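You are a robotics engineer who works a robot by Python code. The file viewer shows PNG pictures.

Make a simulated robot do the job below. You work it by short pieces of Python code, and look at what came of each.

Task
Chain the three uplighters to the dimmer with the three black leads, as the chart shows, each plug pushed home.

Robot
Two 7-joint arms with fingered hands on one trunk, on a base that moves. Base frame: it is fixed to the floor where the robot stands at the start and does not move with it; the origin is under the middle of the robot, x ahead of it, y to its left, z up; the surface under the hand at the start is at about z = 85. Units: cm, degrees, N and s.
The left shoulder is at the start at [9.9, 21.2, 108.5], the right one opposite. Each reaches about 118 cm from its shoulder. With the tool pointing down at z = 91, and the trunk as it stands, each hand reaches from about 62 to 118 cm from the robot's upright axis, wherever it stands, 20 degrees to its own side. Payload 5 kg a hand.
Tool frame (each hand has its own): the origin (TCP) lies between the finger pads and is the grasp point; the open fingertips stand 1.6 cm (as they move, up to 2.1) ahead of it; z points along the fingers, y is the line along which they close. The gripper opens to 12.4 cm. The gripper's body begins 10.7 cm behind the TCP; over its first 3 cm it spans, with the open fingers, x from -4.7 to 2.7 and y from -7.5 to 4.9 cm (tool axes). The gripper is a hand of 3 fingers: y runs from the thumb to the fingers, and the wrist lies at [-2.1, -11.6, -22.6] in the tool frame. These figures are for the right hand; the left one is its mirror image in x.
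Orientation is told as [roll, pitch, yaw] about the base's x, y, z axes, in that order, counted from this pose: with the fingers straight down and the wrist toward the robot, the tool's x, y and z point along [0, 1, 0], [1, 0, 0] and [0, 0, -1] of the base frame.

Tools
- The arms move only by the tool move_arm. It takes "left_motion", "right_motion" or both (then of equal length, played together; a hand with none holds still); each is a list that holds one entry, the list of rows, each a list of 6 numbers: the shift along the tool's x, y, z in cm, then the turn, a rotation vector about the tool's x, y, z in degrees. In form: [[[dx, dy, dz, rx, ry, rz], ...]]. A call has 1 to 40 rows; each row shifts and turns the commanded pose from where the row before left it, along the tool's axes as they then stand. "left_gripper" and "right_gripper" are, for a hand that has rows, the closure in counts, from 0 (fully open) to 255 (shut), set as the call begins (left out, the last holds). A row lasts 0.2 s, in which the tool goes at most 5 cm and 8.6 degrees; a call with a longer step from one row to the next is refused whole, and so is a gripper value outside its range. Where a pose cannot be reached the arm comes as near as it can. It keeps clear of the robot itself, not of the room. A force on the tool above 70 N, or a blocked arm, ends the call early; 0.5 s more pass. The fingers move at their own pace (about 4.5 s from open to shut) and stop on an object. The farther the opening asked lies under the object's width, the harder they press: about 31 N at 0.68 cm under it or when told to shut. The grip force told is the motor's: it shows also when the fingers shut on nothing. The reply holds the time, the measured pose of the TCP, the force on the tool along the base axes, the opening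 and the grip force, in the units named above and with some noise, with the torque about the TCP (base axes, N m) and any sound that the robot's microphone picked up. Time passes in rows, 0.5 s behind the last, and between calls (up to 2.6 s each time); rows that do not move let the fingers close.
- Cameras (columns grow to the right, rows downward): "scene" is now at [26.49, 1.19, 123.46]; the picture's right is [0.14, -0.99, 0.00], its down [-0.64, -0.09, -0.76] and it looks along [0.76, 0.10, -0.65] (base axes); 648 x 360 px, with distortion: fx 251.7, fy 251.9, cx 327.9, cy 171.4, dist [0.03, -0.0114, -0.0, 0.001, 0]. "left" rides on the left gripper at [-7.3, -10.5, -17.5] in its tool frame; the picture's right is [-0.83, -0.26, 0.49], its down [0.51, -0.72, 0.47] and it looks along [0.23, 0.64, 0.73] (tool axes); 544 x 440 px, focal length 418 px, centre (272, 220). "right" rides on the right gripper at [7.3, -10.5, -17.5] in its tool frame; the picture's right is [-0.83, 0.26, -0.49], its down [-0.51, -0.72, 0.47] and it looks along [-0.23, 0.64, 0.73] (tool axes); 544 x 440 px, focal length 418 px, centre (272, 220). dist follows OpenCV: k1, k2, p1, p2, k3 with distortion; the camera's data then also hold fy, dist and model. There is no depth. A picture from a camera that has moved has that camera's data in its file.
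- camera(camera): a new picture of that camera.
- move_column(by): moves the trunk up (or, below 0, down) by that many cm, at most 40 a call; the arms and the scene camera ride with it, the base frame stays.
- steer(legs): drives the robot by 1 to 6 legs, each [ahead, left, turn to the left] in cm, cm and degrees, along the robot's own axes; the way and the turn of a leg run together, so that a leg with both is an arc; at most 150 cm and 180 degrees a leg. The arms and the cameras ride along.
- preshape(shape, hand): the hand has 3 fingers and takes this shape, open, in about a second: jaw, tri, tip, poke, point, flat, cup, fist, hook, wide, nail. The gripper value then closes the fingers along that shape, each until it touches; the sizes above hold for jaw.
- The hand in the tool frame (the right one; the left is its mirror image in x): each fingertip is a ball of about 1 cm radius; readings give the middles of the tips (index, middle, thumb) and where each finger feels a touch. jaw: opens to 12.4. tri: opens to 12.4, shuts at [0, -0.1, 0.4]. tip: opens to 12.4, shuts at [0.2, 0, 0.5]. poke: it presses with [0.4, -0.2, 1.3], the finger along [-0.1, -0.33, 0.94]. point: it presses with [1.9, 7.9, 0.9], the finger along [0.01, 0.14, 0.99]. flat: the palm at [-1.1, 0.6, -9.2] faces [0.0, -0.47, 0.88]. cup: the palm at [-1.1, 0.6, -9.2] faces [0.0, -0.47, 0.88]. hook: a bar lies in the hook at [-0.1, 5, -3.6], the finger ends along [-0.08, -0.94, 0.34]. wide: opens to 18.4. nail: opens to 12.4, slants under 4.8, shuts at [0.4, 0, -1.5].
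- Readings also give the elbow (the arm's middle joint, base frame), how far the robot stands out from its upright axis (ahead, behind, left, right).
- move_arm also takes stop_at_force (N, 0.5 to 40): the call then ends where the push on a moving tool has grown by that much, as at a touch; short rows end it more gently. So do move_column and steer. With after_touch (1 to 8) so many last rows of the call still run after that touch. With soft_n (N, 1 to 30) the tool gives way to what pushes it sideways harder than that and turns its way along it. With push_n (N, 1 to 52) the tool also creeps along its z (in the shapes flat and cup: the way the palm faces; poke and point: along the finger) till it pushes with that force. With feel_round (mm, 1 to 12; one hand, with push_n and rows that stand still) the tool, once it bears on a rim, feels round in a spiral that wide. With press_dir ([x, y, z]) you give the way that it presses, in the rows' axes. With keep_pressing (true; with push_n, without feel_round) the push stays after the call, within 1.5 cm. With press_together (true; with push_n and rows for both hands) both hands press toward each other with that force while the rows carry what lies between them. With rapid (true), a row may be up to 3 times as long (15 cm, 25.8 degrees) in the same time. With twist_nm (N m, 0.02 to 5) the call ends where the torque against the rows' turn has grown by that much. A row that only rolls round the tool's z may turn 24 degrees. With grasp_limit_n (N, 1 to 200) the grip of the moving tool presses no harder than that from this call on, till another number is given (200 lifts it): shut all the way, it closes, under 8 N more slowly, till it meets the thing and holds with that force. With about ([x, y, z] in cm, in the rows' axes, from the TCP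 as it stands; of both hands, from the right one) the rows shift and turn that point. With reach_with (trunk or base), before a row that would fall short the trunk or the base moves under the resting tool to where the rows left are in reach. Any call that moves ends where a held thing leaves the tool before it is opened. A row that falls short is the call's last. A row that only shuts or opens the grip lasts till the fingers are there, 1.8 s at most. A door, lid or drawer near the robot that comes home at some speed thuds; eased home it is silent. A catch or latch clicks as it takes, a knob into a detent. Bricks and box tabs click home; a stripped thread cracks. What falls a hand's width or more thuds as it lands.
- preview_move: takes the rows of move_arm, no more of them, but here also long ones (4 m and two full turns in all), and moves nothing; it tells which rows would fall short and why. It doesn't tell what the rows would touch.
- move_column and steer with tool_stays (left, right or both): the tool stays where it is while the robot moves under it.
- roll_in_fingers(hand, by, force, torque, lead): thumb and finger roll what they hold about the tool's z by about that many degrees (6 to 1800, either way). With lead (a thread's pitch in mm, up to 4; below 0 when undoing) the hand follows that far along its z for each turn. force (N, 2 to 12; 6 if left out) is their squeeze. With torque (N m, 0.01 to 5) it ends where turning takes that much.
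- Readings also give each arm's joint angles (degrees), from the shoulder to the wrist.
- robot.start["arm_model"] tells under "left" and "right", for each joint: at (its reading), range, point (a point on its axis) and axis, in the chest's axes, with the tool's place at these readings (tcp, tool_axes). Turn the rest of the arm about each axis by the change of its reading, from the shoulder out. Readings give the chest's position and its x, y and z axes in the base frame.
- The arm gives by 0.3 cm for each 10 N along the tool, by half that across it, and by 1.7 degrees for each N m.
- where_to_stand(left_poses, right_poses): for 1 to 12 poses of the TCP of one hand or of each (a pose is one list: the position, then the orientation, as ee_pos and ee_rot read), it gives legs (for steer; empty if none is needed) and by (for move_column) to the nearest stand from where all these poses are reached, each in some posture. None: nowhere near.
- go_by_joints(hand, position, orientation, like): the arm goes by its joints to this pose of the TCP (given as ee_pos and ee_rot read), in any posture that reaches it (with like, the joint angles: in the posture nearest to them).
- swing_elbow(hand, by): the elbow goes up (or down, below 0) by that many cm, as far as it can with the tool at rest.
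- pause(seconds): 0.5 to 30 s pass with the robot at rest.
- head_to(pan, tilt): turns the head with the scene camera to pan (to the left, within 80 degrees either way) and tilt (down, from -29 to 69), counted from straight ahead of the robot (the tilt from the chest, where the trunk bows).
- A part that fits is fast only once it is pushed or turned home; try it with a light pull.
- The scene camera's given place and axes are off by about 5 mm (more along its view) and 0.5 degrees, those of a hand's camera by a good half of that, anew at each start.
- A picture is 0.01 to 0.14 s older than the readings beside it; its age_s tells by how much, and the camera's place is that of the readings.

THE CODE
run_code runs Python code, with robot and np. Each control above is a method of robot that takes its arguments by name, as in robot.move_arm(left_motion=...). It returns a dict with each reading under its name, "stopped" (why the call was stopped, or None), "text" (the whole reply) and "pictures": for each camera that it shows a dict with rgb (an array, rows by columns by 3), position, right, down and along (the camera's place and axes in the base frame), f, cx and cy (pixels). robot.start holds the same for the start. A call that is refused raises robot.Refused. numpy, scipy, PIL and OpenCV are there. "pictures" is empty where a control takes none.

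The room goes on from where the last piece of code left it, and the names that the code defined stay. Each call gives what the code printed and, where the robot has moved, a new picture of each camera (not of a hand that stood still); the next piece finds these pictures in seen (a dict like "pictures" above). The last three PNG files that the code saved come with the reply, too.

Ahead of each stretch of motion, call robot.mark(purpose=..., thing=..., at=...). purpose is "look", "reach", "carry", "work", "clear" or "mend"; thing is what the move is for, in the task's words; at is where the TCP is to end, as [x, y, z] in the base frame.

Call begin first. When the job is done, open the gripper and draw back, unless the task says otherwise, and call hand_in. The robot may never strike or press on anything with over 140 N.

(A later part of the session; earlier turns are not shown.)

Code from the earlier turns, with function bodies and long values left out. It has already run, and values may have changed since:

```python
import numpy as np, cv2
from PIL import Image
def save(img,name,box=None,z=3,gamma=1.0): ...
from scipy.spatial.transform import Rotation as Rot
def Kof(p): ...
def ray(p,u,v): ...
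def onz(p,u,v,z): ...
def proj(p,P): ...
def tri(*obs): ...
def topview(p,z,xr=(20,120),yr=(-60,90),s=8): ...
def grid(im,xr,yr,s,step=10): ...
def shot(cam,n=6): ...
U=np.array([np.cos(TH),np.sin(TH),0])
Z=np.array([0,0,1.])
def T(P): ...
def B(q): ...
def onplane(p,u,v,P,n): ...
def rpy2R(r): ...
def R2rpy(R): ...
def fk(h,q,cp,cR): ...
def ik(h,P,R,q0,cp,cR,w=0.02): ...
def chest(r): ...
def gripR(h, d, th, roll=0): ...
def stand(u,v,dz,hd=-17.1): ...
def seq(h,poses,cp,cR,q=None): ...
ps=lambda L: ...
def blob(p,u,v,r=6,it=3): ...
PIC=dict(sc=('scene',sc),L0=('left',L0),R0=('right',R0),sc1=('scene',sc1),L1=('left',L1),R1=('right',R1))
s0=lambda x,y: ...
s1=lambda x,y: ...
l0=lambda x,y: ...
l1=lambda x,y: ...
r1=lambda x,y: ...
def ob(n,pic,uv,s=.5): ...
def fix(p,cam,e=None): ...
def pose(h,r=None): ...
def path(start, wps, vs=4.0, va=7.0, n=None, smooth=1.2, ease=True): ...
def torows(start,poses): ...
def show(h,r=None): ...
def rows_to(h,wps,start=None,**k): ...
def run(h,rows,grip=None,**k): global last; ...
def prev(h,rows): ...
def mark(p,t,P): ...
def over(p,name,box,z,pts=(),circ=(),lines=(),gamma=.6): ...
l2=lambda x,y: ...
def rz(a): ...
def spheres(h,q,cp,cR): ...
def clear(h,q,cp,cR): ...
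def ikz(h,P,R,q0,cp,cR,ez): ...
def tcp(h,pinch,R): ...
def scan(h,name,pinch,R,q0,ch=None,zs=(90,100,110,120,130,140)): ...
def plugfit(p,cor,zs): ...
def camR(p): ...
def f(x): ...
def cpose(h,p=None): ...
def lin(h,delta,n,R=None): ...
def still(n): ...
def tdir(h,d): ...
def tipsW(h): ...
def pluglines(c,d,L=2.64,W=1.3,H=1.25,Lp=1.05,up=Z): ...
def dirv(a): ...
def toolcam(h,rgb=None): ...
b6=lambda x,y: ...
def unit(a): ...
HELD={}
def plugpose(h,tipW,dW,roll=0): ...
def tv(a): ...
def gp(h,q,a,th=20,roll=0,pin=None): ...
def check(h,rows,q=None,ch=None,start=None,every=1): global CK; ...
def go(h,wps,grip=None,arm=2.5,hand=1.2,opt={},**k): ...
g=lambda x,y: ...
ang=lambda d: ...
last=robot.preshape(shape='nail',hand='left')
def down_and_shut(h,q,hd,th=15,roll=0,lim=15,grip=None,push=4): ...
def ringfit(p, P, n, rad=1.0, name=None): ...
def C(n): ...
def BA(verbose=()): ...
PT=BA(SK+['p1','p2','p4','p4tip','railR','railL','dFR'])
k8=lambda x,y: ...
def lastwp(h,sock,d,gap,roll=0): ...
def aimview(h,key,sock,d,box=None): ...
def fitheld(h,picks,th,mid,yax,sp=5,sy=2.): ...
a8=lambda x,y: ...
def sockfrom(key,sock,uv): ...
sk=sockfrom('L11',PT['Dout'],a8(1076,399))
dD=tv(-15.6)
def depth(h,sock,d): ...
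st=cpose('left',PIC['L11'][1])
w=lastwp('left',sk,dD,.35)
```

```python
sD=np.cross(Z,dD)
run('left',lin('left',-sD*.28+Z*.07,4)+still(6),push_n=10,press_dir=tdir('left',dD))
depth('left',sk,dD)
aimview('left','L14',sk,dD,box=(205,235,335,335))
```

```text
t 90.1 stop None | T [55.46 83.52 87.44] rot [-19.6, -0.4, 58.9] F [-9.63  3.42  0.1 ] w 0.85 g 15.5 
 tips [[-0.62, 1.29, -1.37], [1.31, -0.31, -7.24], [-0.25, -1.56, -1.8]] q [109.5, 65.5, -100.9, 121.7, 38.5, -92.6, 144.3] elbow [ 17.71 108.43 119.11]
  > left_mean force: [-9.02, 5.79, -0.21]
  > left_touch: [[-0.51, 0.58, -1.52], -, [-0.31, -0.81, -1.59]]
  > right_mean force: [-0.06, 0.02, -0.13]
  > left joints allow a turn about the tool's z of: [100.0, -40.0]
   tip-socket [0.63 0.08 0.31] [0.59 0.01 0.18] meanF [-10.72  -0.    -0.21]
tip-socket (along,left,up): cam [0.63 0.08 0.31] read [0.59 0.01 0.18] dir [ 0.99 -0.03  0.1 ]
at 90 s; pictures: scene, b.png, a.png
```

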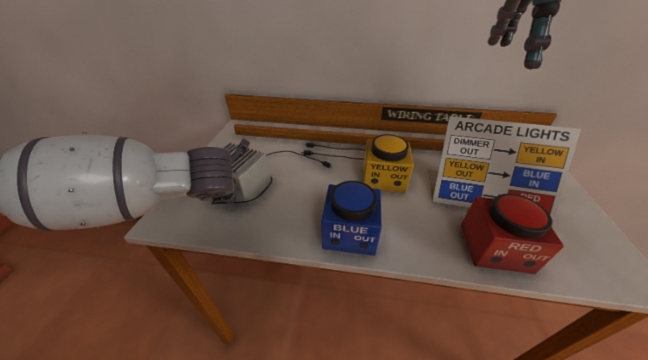

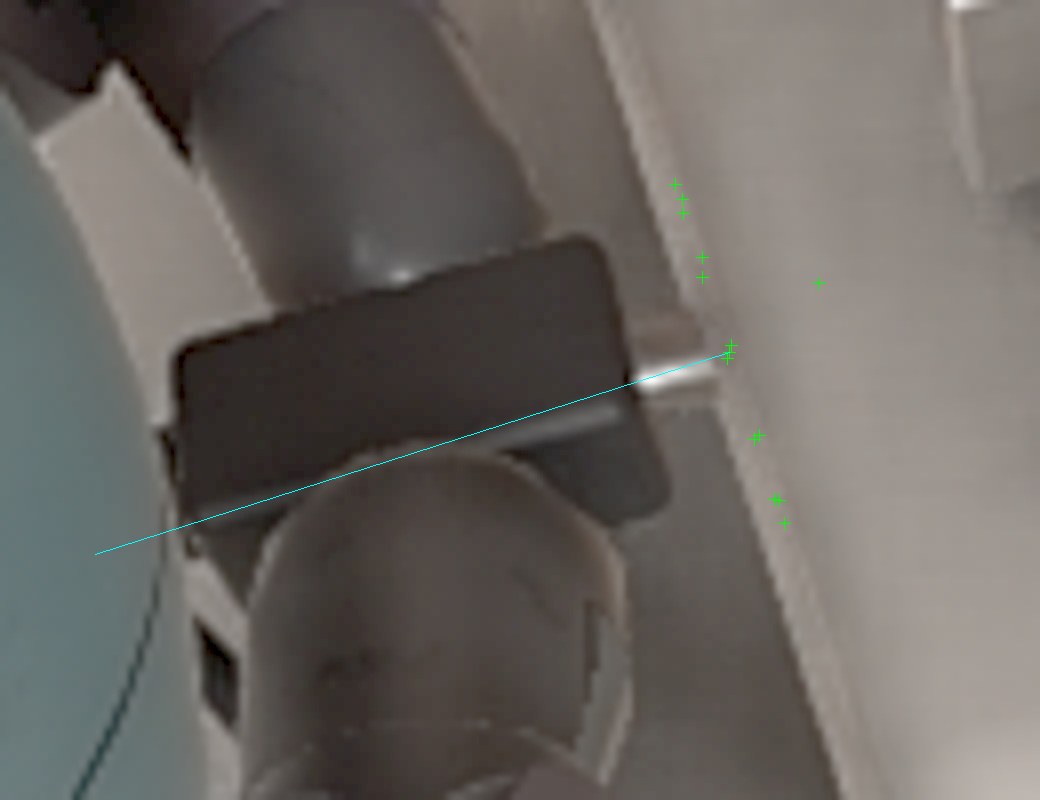

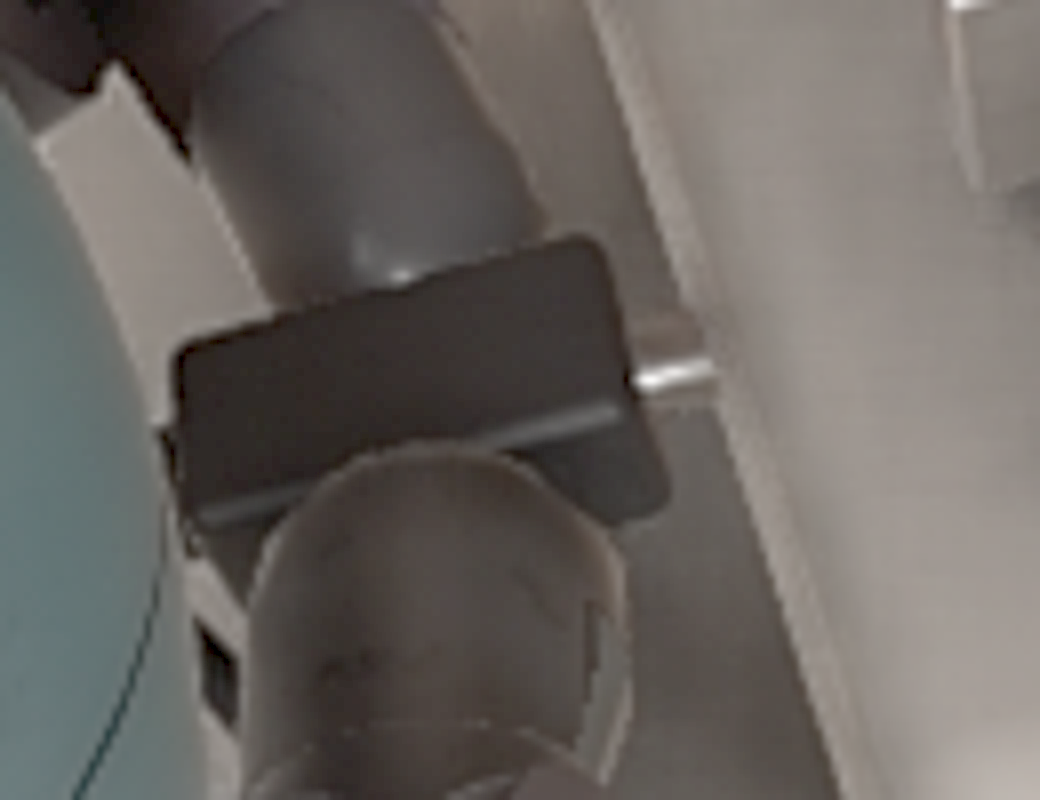

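```python
def enh(p,name,box,z,lo=0,hi=70,lines=()):
    im=p['rgb'][box[1]:box[3],box[0]:box[2]].astype(np.float32).mean(2)
    im=cv2.resize(im,None,fx=z,fy=z,interpolation=cv2.INTER_CUBIC);im=(255*np.clip((im-lo)/(hi-lo),0,1)**.7).astype(np.uint8);im=np.dstack([im]*3).copy()
    px=lambda P:tuple(int(round(a)) for a in (proj(p,P)-box[:2])*z)
    for a,b in lines: cv2.line(im,px(a),px(b),(0,255,255),1)
    Image.fromarray(im).save(name)
L15=shot('left',16);PIC['L15']=('left',L15)
print(last['left_wrist_torque'],np.array(last['left_wrist_torque'])@np.stack([dD,sD,Z],1))
enh(C('L15'),'a.png',(220,255,310,310),15,5,60)
sk2=sockfrom('L15',sk,(205+712/8,235+354/8))
enh(C('L15'),'b.png',(220,255,310,310),15,5,60,lines=pluglines(sk2-dD*1.87,dD,L=2.72,W=1.24,H=1.24,Lp=.95,up=unit(Z-sD*.14)))
enh(C('L11'),'c.png',(220,255,310,310),15,5,60)
```

```text
[-0.06, -0.12, -0.02] [ 0.01 -0.13 -0.02]
at 90 s; pictures: a.png, b.png, c.png
```

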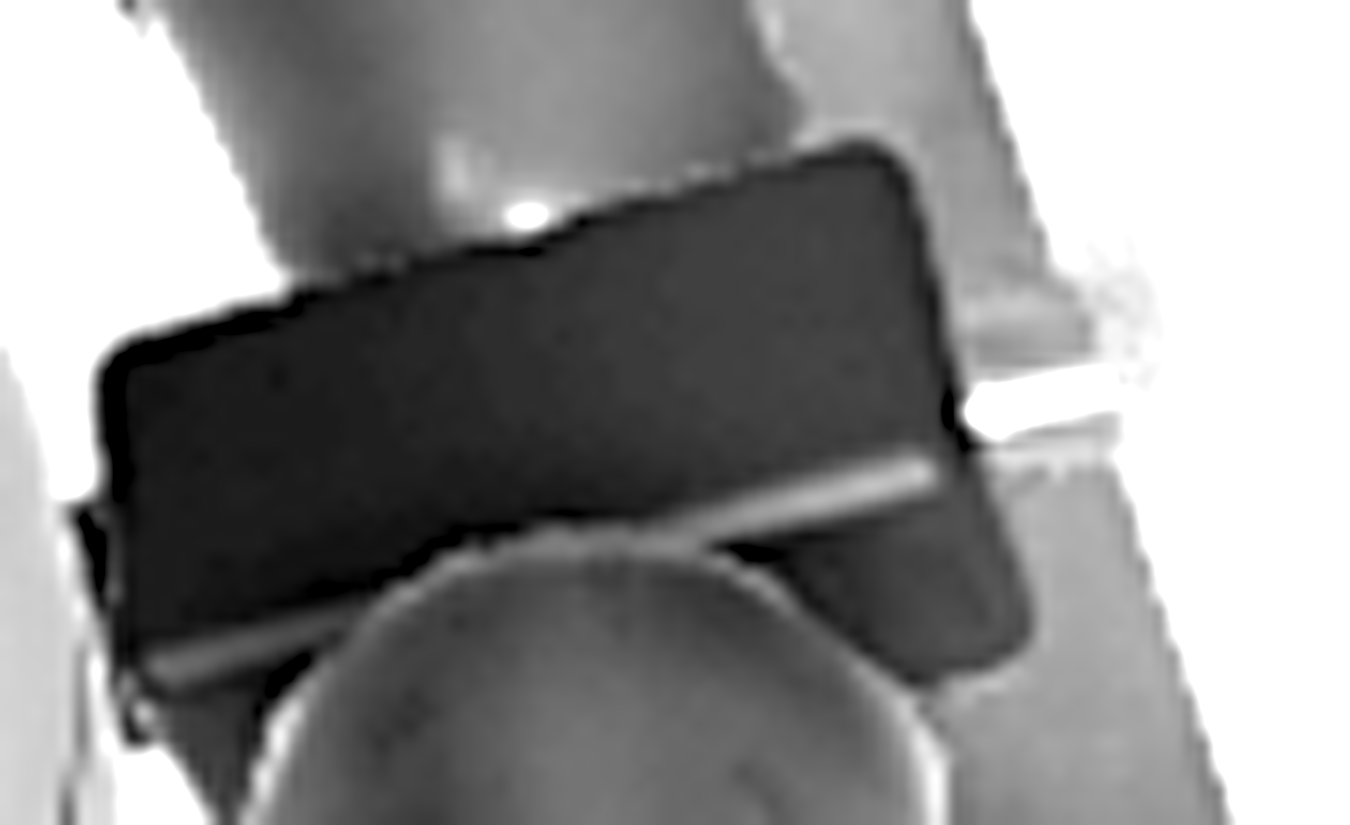

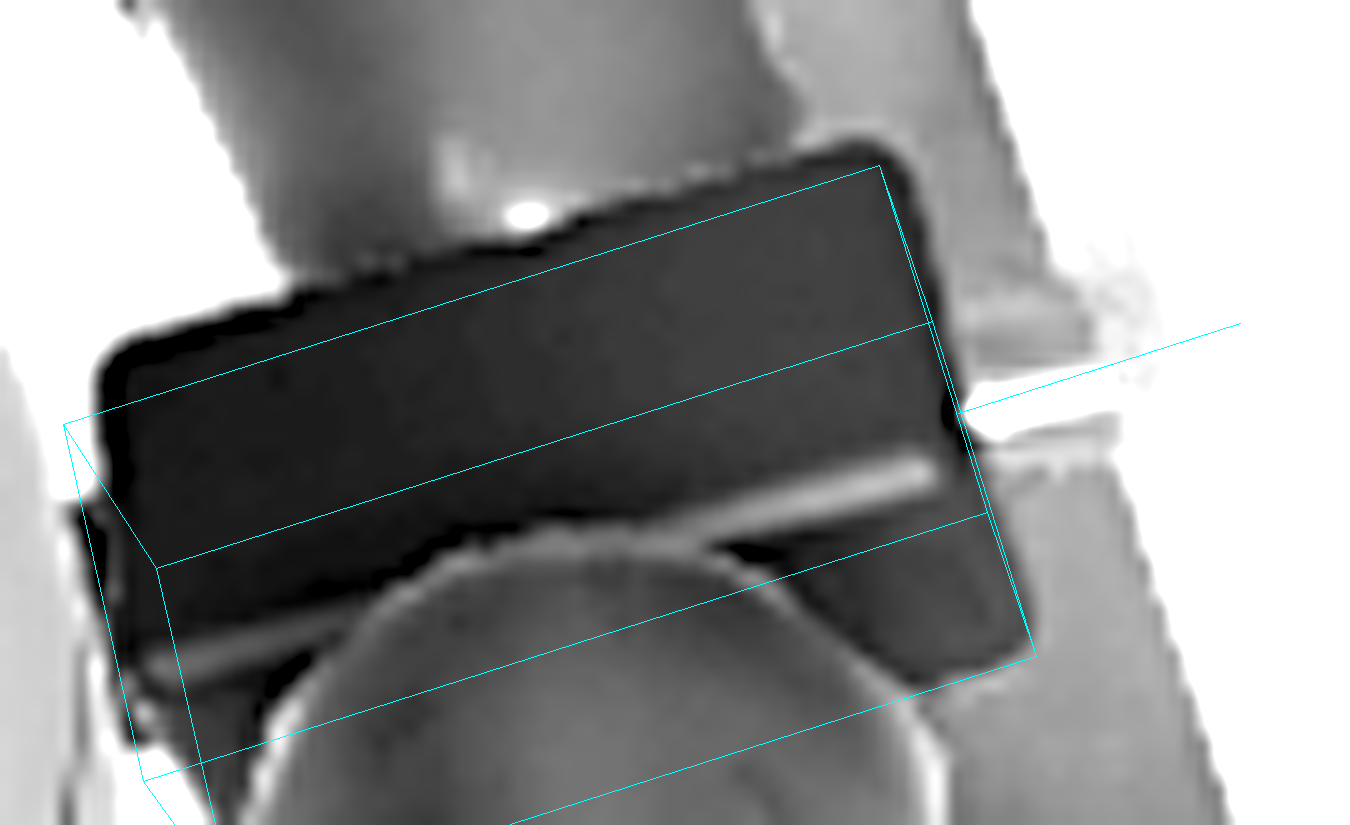

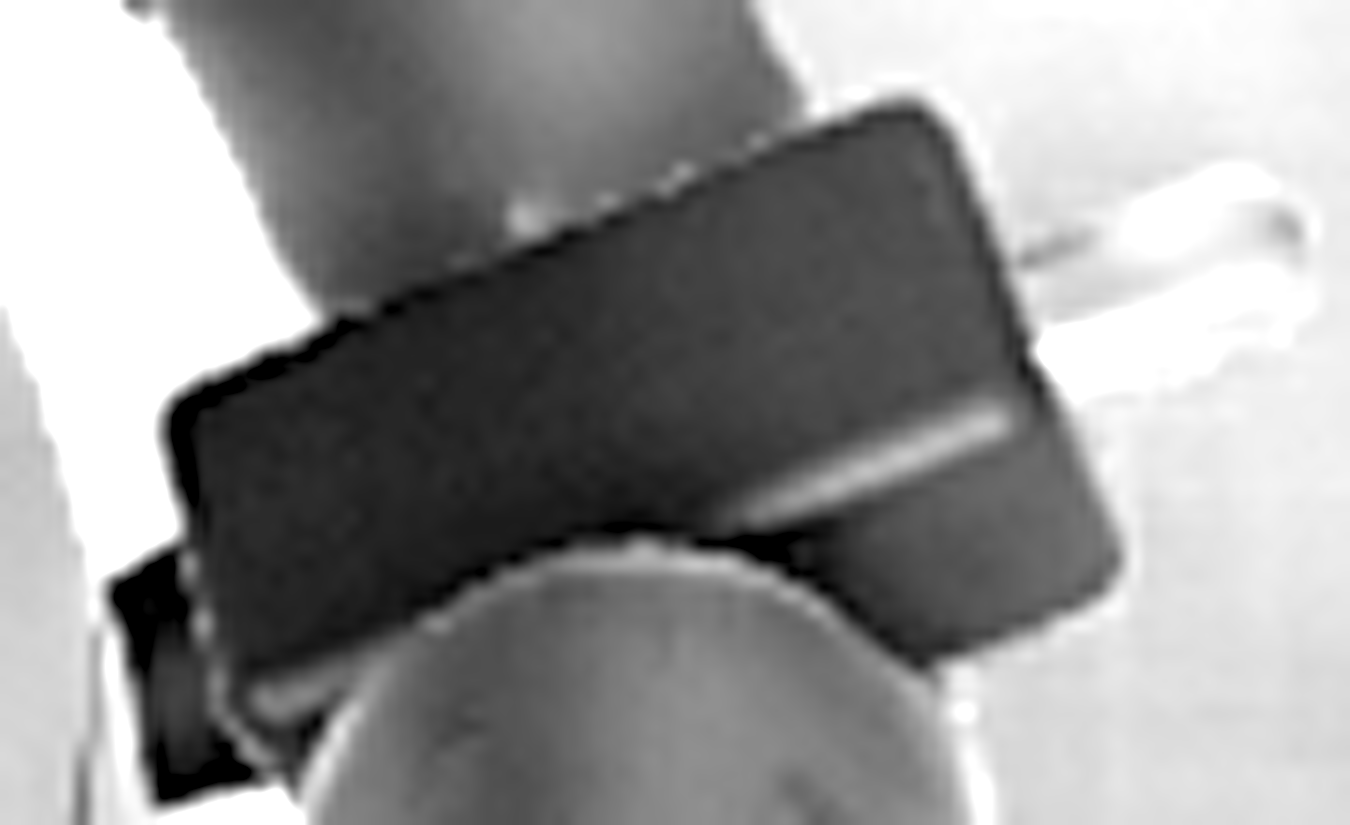

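```python
def swing(h,pivot,rv,shift,n):
    P,R=pose(h);ps=[]
    for s in np.linspace(0,1,n+1)[1:]:
        M=Rot.from_rotvec(np.radians(np.asarray(rv,float))*s).as_matrix();ps.append((pivot+M@(P-pivot)+np.asarray(shift)*s,M@R))
    return torows((P,R),ps)
run('left',swing('left',sk+dD*.3,Z*4.5+sD*1.5,Z*.2-sD*.06,8)+still(4),push_n=10,press_dir=tdir('left',dD))
depth('left',sk,dD);print(np.array(last['left_wrist_torque'])@np.stack([dD,sD,Z],1))
aimview('left','L14',sk,dD,box=(205,235,345,395))
enh(C('L14'),'a.png',(220,255,310,310),15,5,60)
```

```text
t 92.7 stop None | T [55.56 83.3  87.5 ] rot [-18.0, -0.5, 63.0] F [-7.58  3.21 -0.5 ] w 0.85 g 15.2 
 tips [[-0.62, 1.29, -1.37], [1.31, -0.31, -7.24], [-0.25, -1.61, -1.85]] q [109.3, 63.5, -99.8, 120.3, 41.4, -96.7, 146.5] elbow [ 19.24 107.92 118.95]
  > left_mean force: [-7.19, 4.74, -0.71]
  > left_touch: [[-0.51, 0.61, -1.51], -, [-0.24, -0.81, -1.57]]
  > right_mean force: [0.11, 0.23, -0.18]
  > left joints allow a turn about the tool's z of: [110.0, -40.0]
   tip-socket [0.82 0.11 0.25] [ 0.8  -0.01  0.17] meanF [-8.61  0.1  -0.71]
[-0.02 -0.16 -0.02]
tip-socket (along,left,up): cam [0.82 0.11 0.25] read [ 0.8  -0.01  0.17] dir [1.   0.04 0.08]
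at 93 s; pictures: scene, left, b.png, a.png
```

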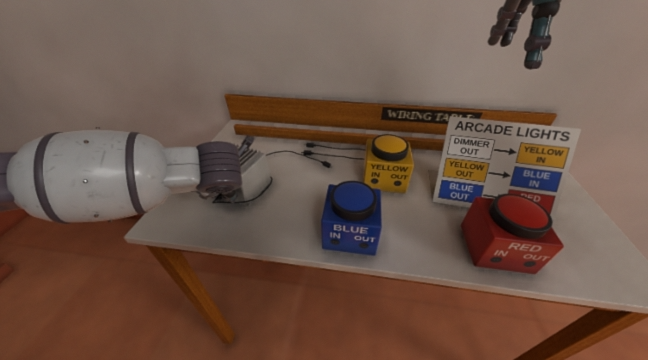

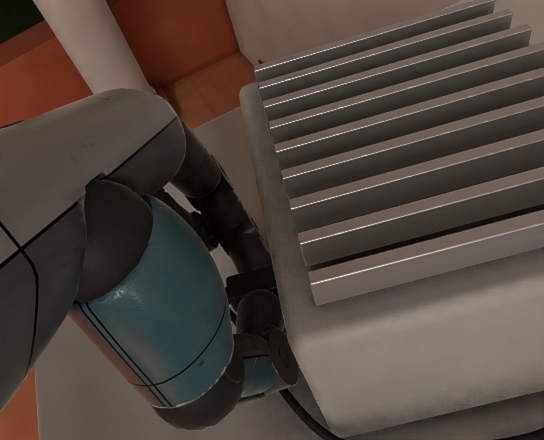

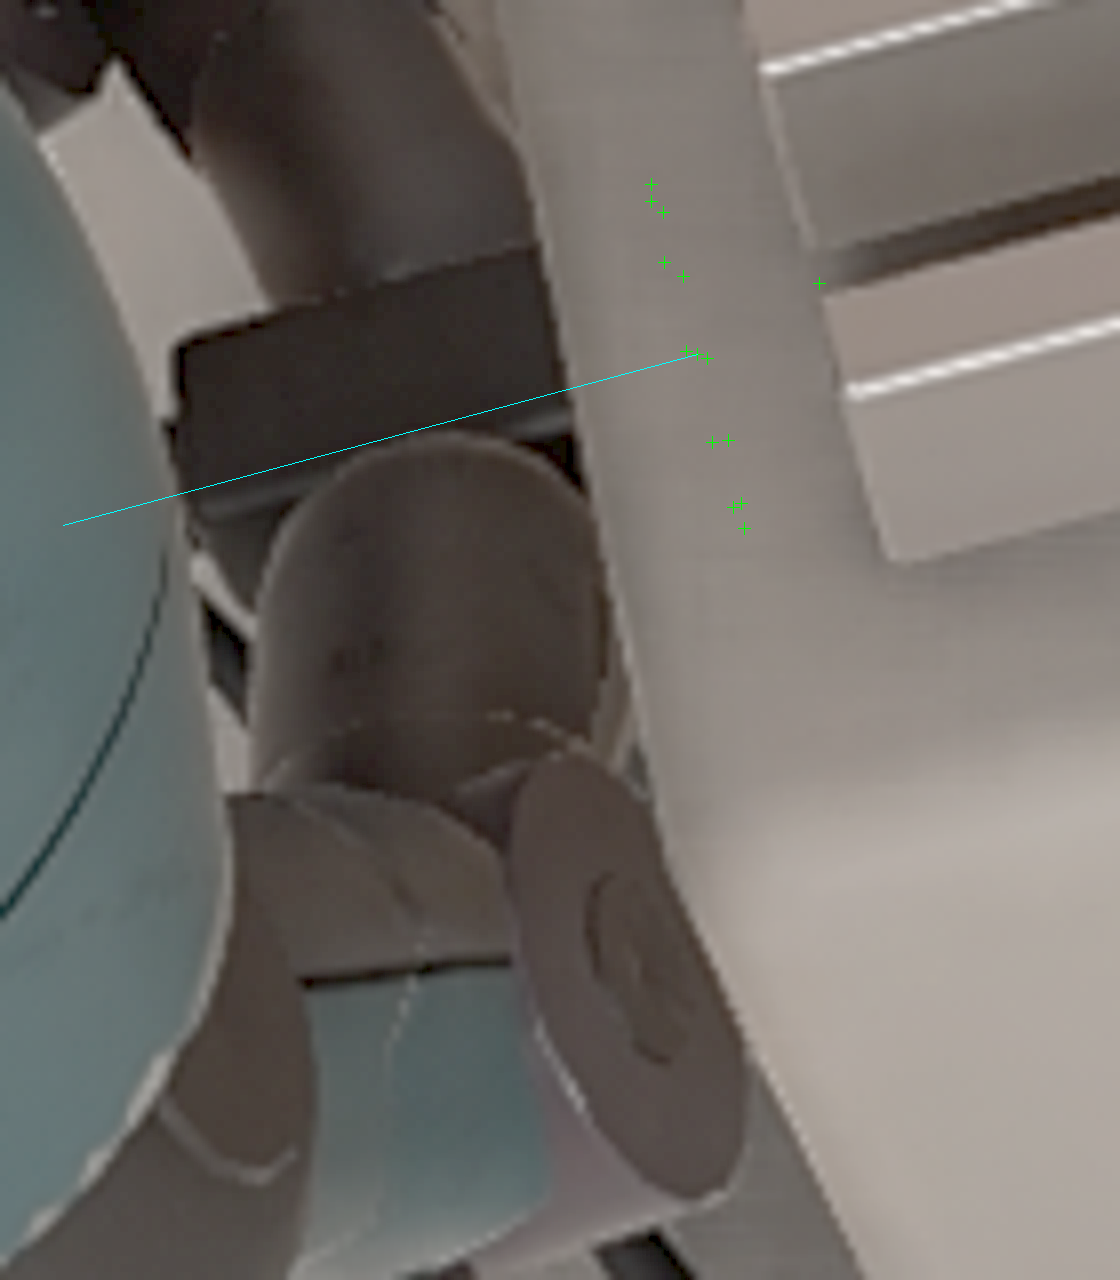

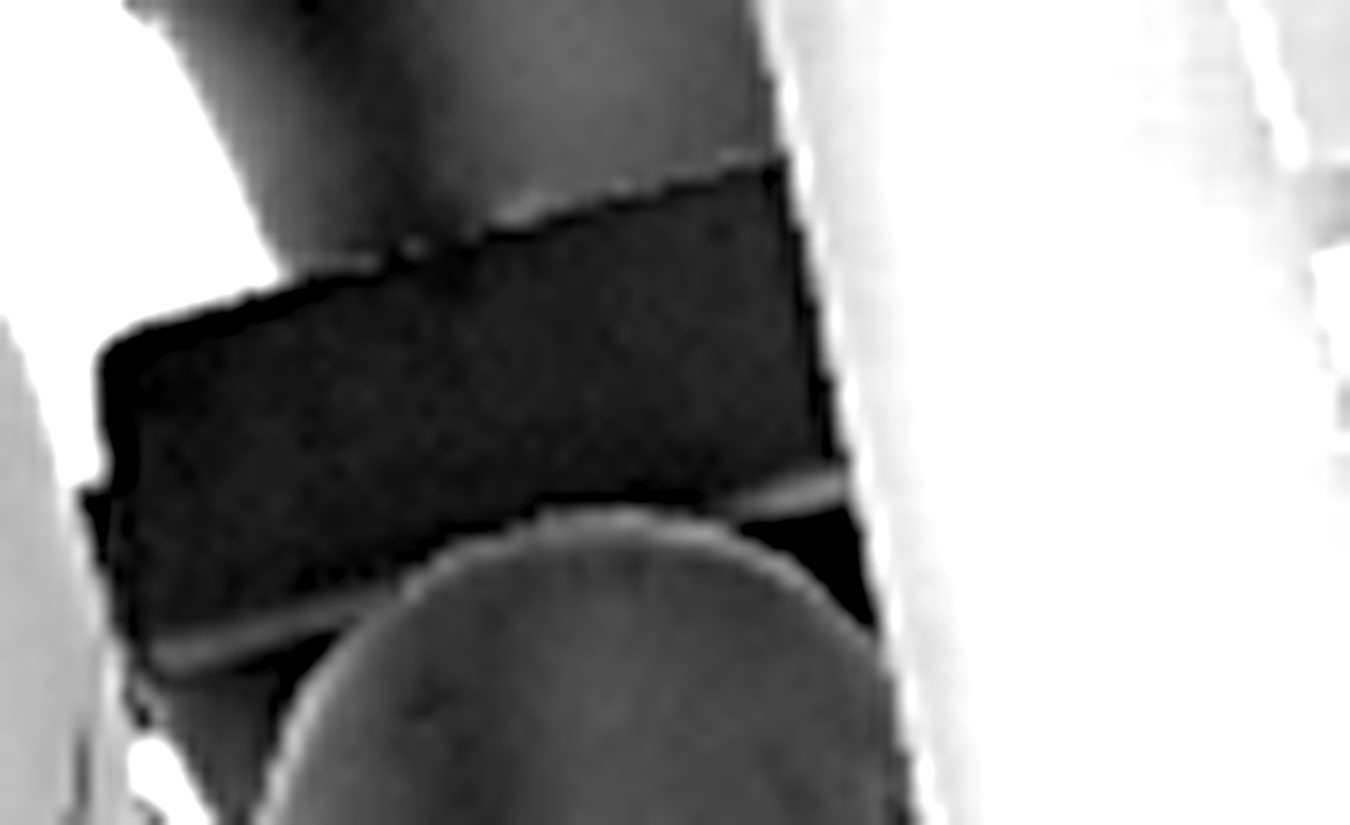

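```python
run('left',lin('left',Z*.1,3)+still(7),push_n=13,press_dir=tdir('left',dD))
depth('left',sk,dD);print(np.array(last['left_wrist_torque'])@np.stack([dD,sD,Z],1))
aimview('left','L14',sk,dD,box=(205,235,345,395))
over(fix(shot('scene',8),'scene'),'a.png',(190,130,300,230),10,pts=[sk])
```

```text
t 94.9 stop None | T [55.94 83.11 87.66] rot [-18.0, -0.5, 63.0] F [-11.2    4.09  -1.7 ] w 0.85 g 14.8 
 tips [[-0.62, 1.29, -1.37], [1.31, -0.31, -7.24], [-0.35, -1.54, -1.74]] q [109.3, 63.2, -99.6, 119.9, 41.5, -96.7, 146.4] elbow [ 19.83 107.66 118.86]
  > left_mean force: [-8.84, 6.9, -1.39]
  > left_touch: [[-0.4, 0.78, -1.55], -, [-0.32, -0.73, -1.61]]
  > right_mean force: [-0.14, 0.01, 0.24]
  > left joints allow a turn about the tool's z of: [110.0, -40.0]
  > heard: snap
   tip-socket [1.16 0.05 0.38] [ 1.22 -0.08  0.33] meanF [-11.17   1.03  -1.39]
[-0.   -0.18  0.03]
tip-socket (along,left,up): cam [1.16 0.05 0.38] read [ 1.22 -0.08  0.33] dir [1.   0.04 0.08]
at 95 s; pictures: scene, b.png, a.png
```

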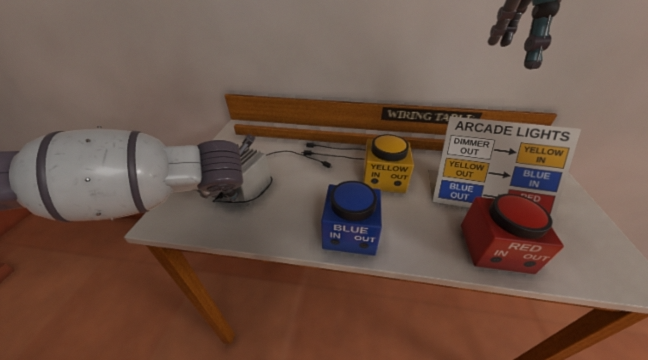

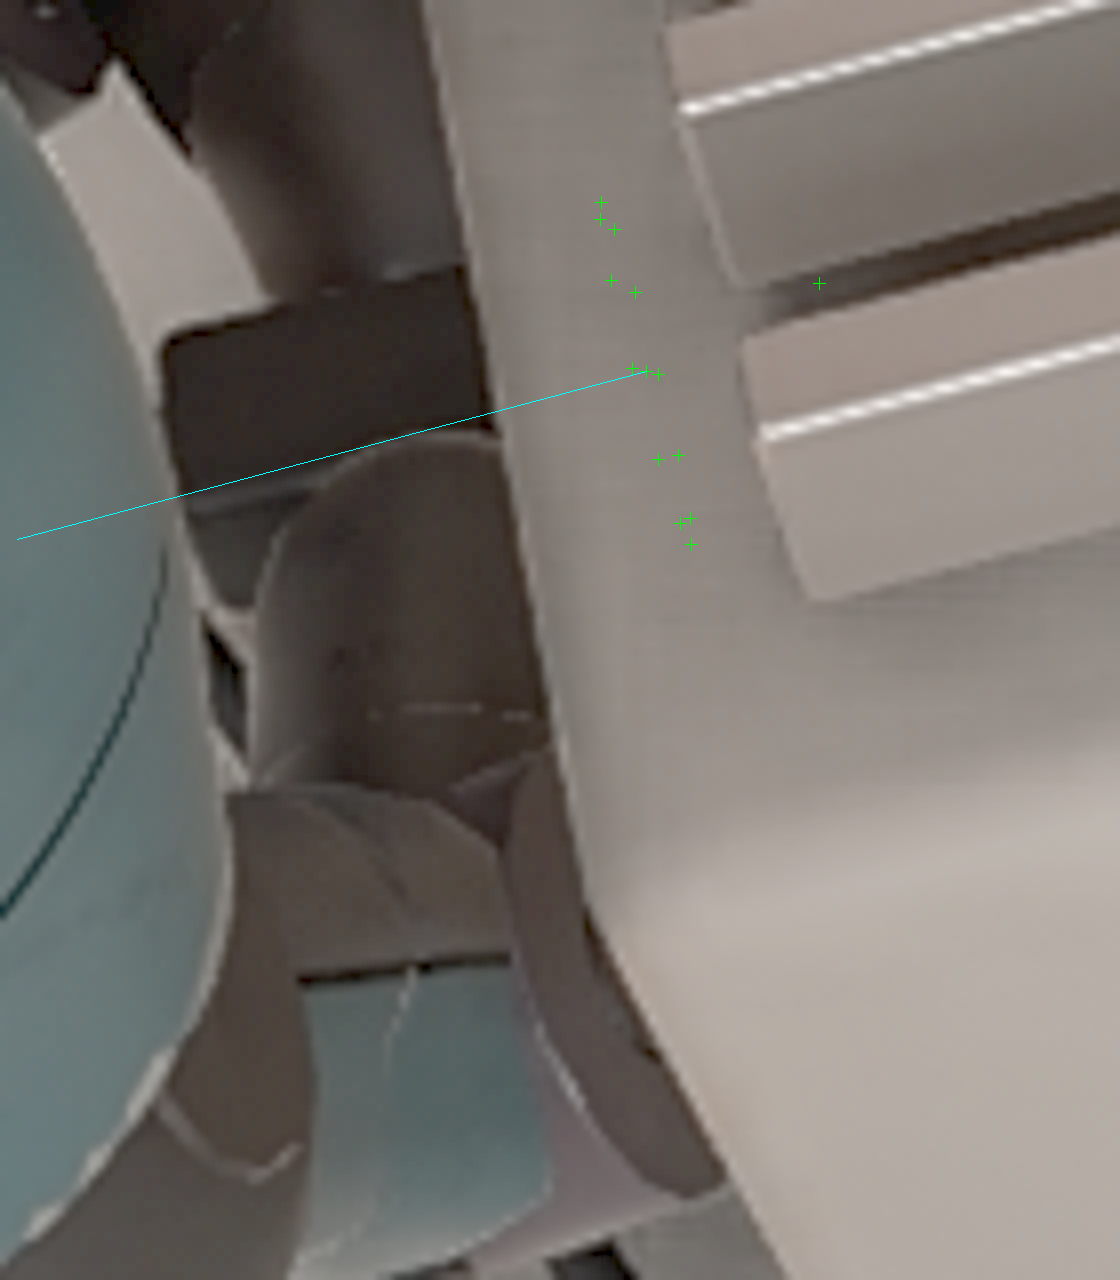

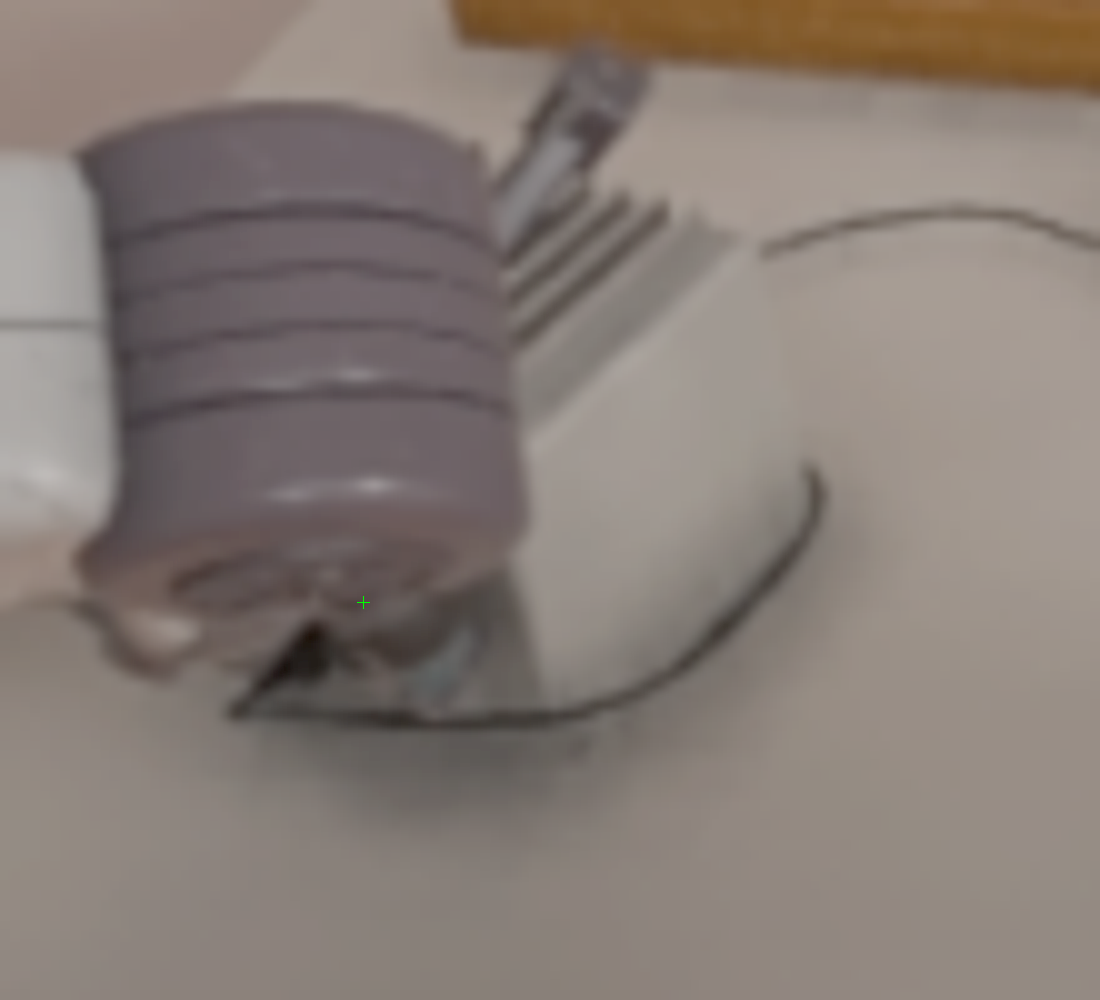

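```python
run('left',lin('left',-dD*.38,4)+still(3))
depth('left',sk,dD)
```

```text
t 96.4 stop None | T [55.75 83.16 87.76] rot [-17.8, -0.5, 62.9] F [-3.87  1.01 -1.9 ] w 0.82 g 15.1 
 tips [[-0.62, 1.29, -1.37], [1.31, -0.31, -7.24], [-0.28, -1.5, -1.7]] q [109.2, 63.4, -99.4, 120.2, 41.4, -96.7, 146.3] elbow [ 19.63 107.63 118.84]
  > left_mean force: [-3.07, 2.37, -1.59]
  > left_touch: [[-0.46, 0.72, -1.52], -, [-0.39, -0.71, -1.62]]
  > right_mean force: [-0.05, -0.41, 0.18]
  > left joints allow a turn about the tool's z of: [110.0, -40.0]
   tip-socket [1.16 0.08 0.3 ] [ 1.03 -0.09  0.42] meanF [-3.86  0.34 -1.59]
at 96 s; pictures: scene
```

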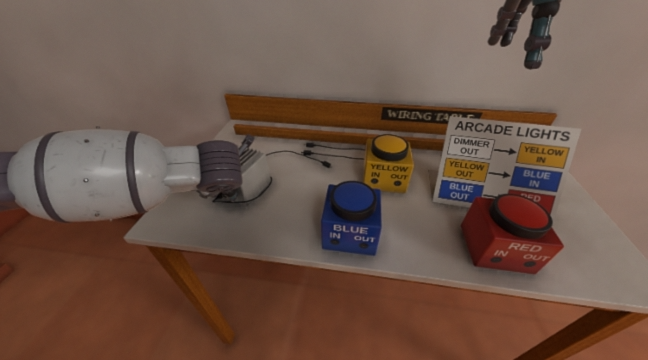

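```python
run('left',lin('left',-dD*.33-Z*.04,3)+still(3))
e=depth('left',sk,dD);F=np.array(last['left_mean force'])@dD
if F>1.5 and e[0]>.8:
    P,R=pose('left');mark('clear','first black lead, plug in dimmer OUT',P-dD*2+Z*5)
    run('left',still(3)+rows_to('left',[(P-dD*.5+Z*2.5,R,1),(P-dD*3+Z*7,R,2.5)],smooth=.6),grip=208)
    L16=shot('left',4);sc16=shot('scene');PIC['L16']=('left',L16);PIC['sc16']=('scene',sc16)
    over(C('L16'),'b.png',(250,250,450,440),6,pts=[sk])
    over(C('sc16'),'a.png',(240,120,420,230),8)
```

```text
t 98.1 stop None | T [55.58 83.16 87.73] rot [-17.8, -0.6, 62.9] F [ 2.28  0.07 -1.3 ] w 0.75 g 11.8 
 tips [[-0.5, 1.22, -1.37], [1.31, -0.31, -7.24], [-0.43, -1.61, -1.74]] q [109.1, 63.5, -99.4, 120.4, 41.4, -96.9, 146.3] elbow [ 19.28 107.71 118.67]
  > left_mean force: [1.98, 0.13, -1.48]
  > left_touch: [[-0.47, 0.62, -1.37], -, [-0.4, -0.66, -1.61]]
  > right_mean force: [0.0, -0.19, 0.03]
  > left joints allow a turn about the tool's z of: [110.0, -40.0]
   tip-socket [0.99 0.04 0.38] [ 0.86 -0.15  0.39] meanF [ 1.6   1.18 -1.48]
t 101.2 stop None | T [52.69 83.93 94.71] rot [-17.8, -0.5, 62.9] F [ 0.24 -0.76 -0.2 ] w 2.44 g 0.2 
 tips [[-0.53, 2.25, -1.41], [1.29, -0.53, -5.65], [-0.27, -2.23, -1.75]] q [113.9, 68.1, -96.3, 126.8, 46.2, -101.8, 143.5] elbow [ 16.2  109.85 121.38]
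  > left joints allow a turn about the tool's z of: [100.0, -30.0]
at 101 s; pictures: scene, left, b.png, a.png
```

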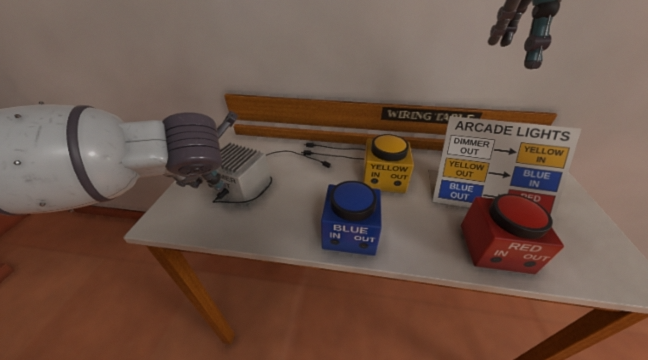

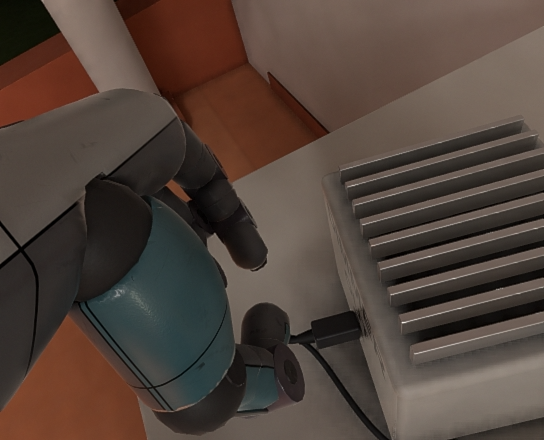

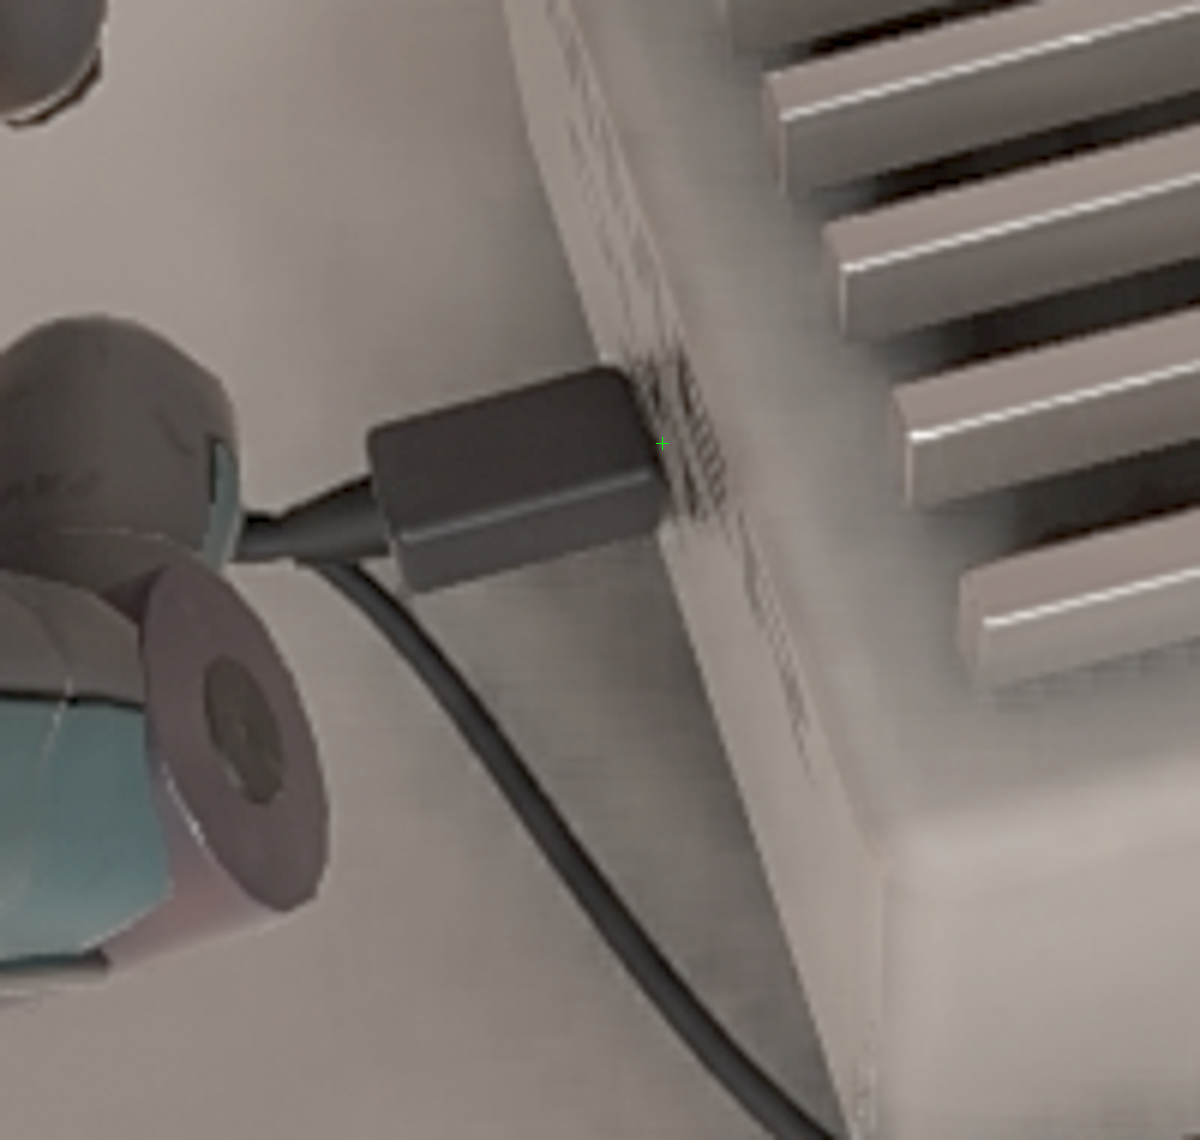

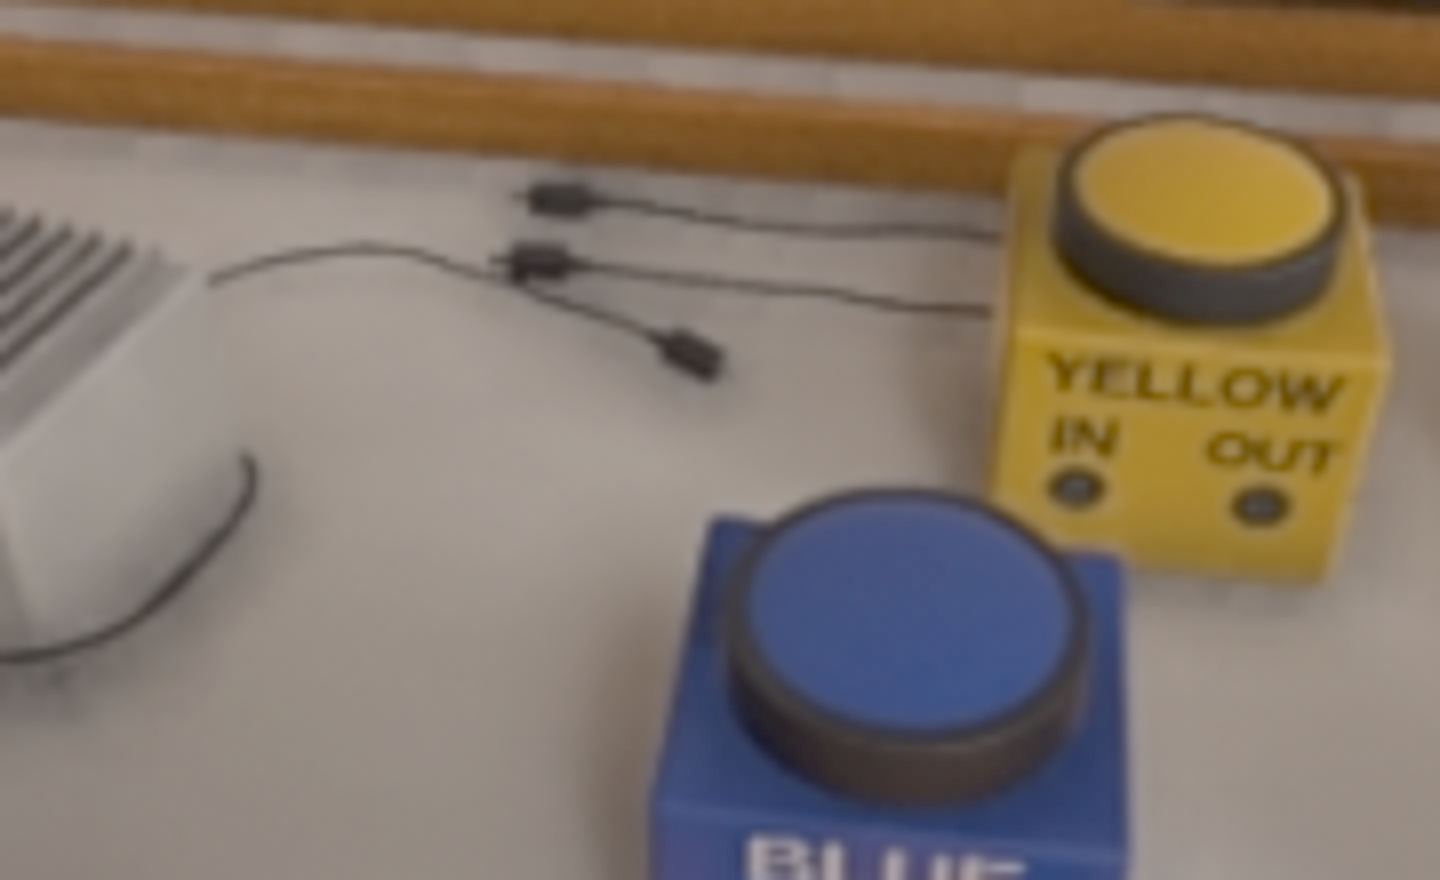

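```python
save(C('L8')['rgb'],'a.png',box=(240,0,400,70),z=9,gamma=.5)
c3=onz(C('sc16'),240+692/8,120+356/8,85.65);print(T(c3))
q0=last['left_joint angles']
scan('left','pick',c3+Z*.45,gripR('left',tv(-112),22),[115,47,-106,96,61,-34,60],zs=(115,125,135))
for roll in(0,-15,-25):
    scan('left','Yin %d'%roll,PT['Yin']-U*1.7+[0,0,.3],gripR('left',tv(6),22,roll),[120,20,-110,86,50,-100,150],zs=(115,125,135))
```

```text
[76.78 57.16 85.65]
pick
   [ 34.  94. 115.] [106.  39. -94.  76.  97. -36.  15.] 0.0 ((2.3, 'fore', 'dimmer'), (8.2, 'hand4', 'rail'))
   [ 36.  91. 125.] [ 123.   34. -124.   76.  126.  -21.    4.] 0.0 ((2.8, 'wrist', 'dimmer'), (8.2, 'hand4', 'rail'))
   [ 38.  87. 131.] [ 131.   28. -141.   76.  164.  -15.  -23.] 0.02 ((1.5, 'wrist', 'dimmer'), (8.2, 'hand4', 'rail'))
Yin 0
   [ 42.  71. 115.] [ 108.    9.  -95.   83.   56. -115.  172.] 1.41 ((2.9, 'fore', 'bring'), (-0.3, 'hand5', 'yellow'))
   [ 42.  71. 115.] [ 108.    9.  -96.   83.   56. -115.  172.] 1.41 ((3.0, 'fore', 'bring'), (-0.3, 'hand5', 'yellow'))
   [ 42.  71. 115.] [ 108.    9.  -96.   83.   56. -115.  172.] 1.41 ((3.0, 'fore', 'bring'), (-0.3, 'hand5', 'yellow'))
Yin -15
   [ 40.  75. 107.] [  97.   14.  -78.   91.   45. -115.  172.] 0.05 ((1.2, 'fore', 'bring'), (0.5, 'hand5', 'yellow'))
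   [ 40.  75. 107.] [  97.   14.  -78.   90.   46. -114.  172.] 0.11 ((1.2, 'fore', 'bring'), (0.4, 'hand5', 'yellow'))
   [ 40.  75. 107.] [  97.   14.  -78.   90.   46. -114.  172.] 0.16 ((1.3, 'fore', 'bring'), (0.4, 'hand5', 'yellow'))
Yin -25
   [ 38.  78. 104.] [  92.   17.  -71.   94.   44. -109.  172.] 0.06 ((0.6, 'fore', 'bring'), (-0.1, 'hand9', 'bring'))
   [ 38.  78. 104.] [  92.   17.  -72.   94.   44. -109.  172.] 0.12 ((0.6, 'fore', 'bring'), (-0.1, 'hand9', 'bring'))
   [ 38.  78. 104.] [  92.   18.  -72.   94.   45. -109.  172.] 0.18 ((0.7, 'fore', 'bring'), (-0.0, 'hand9', 'bring'))
at 101 s; pictures: a.png
```

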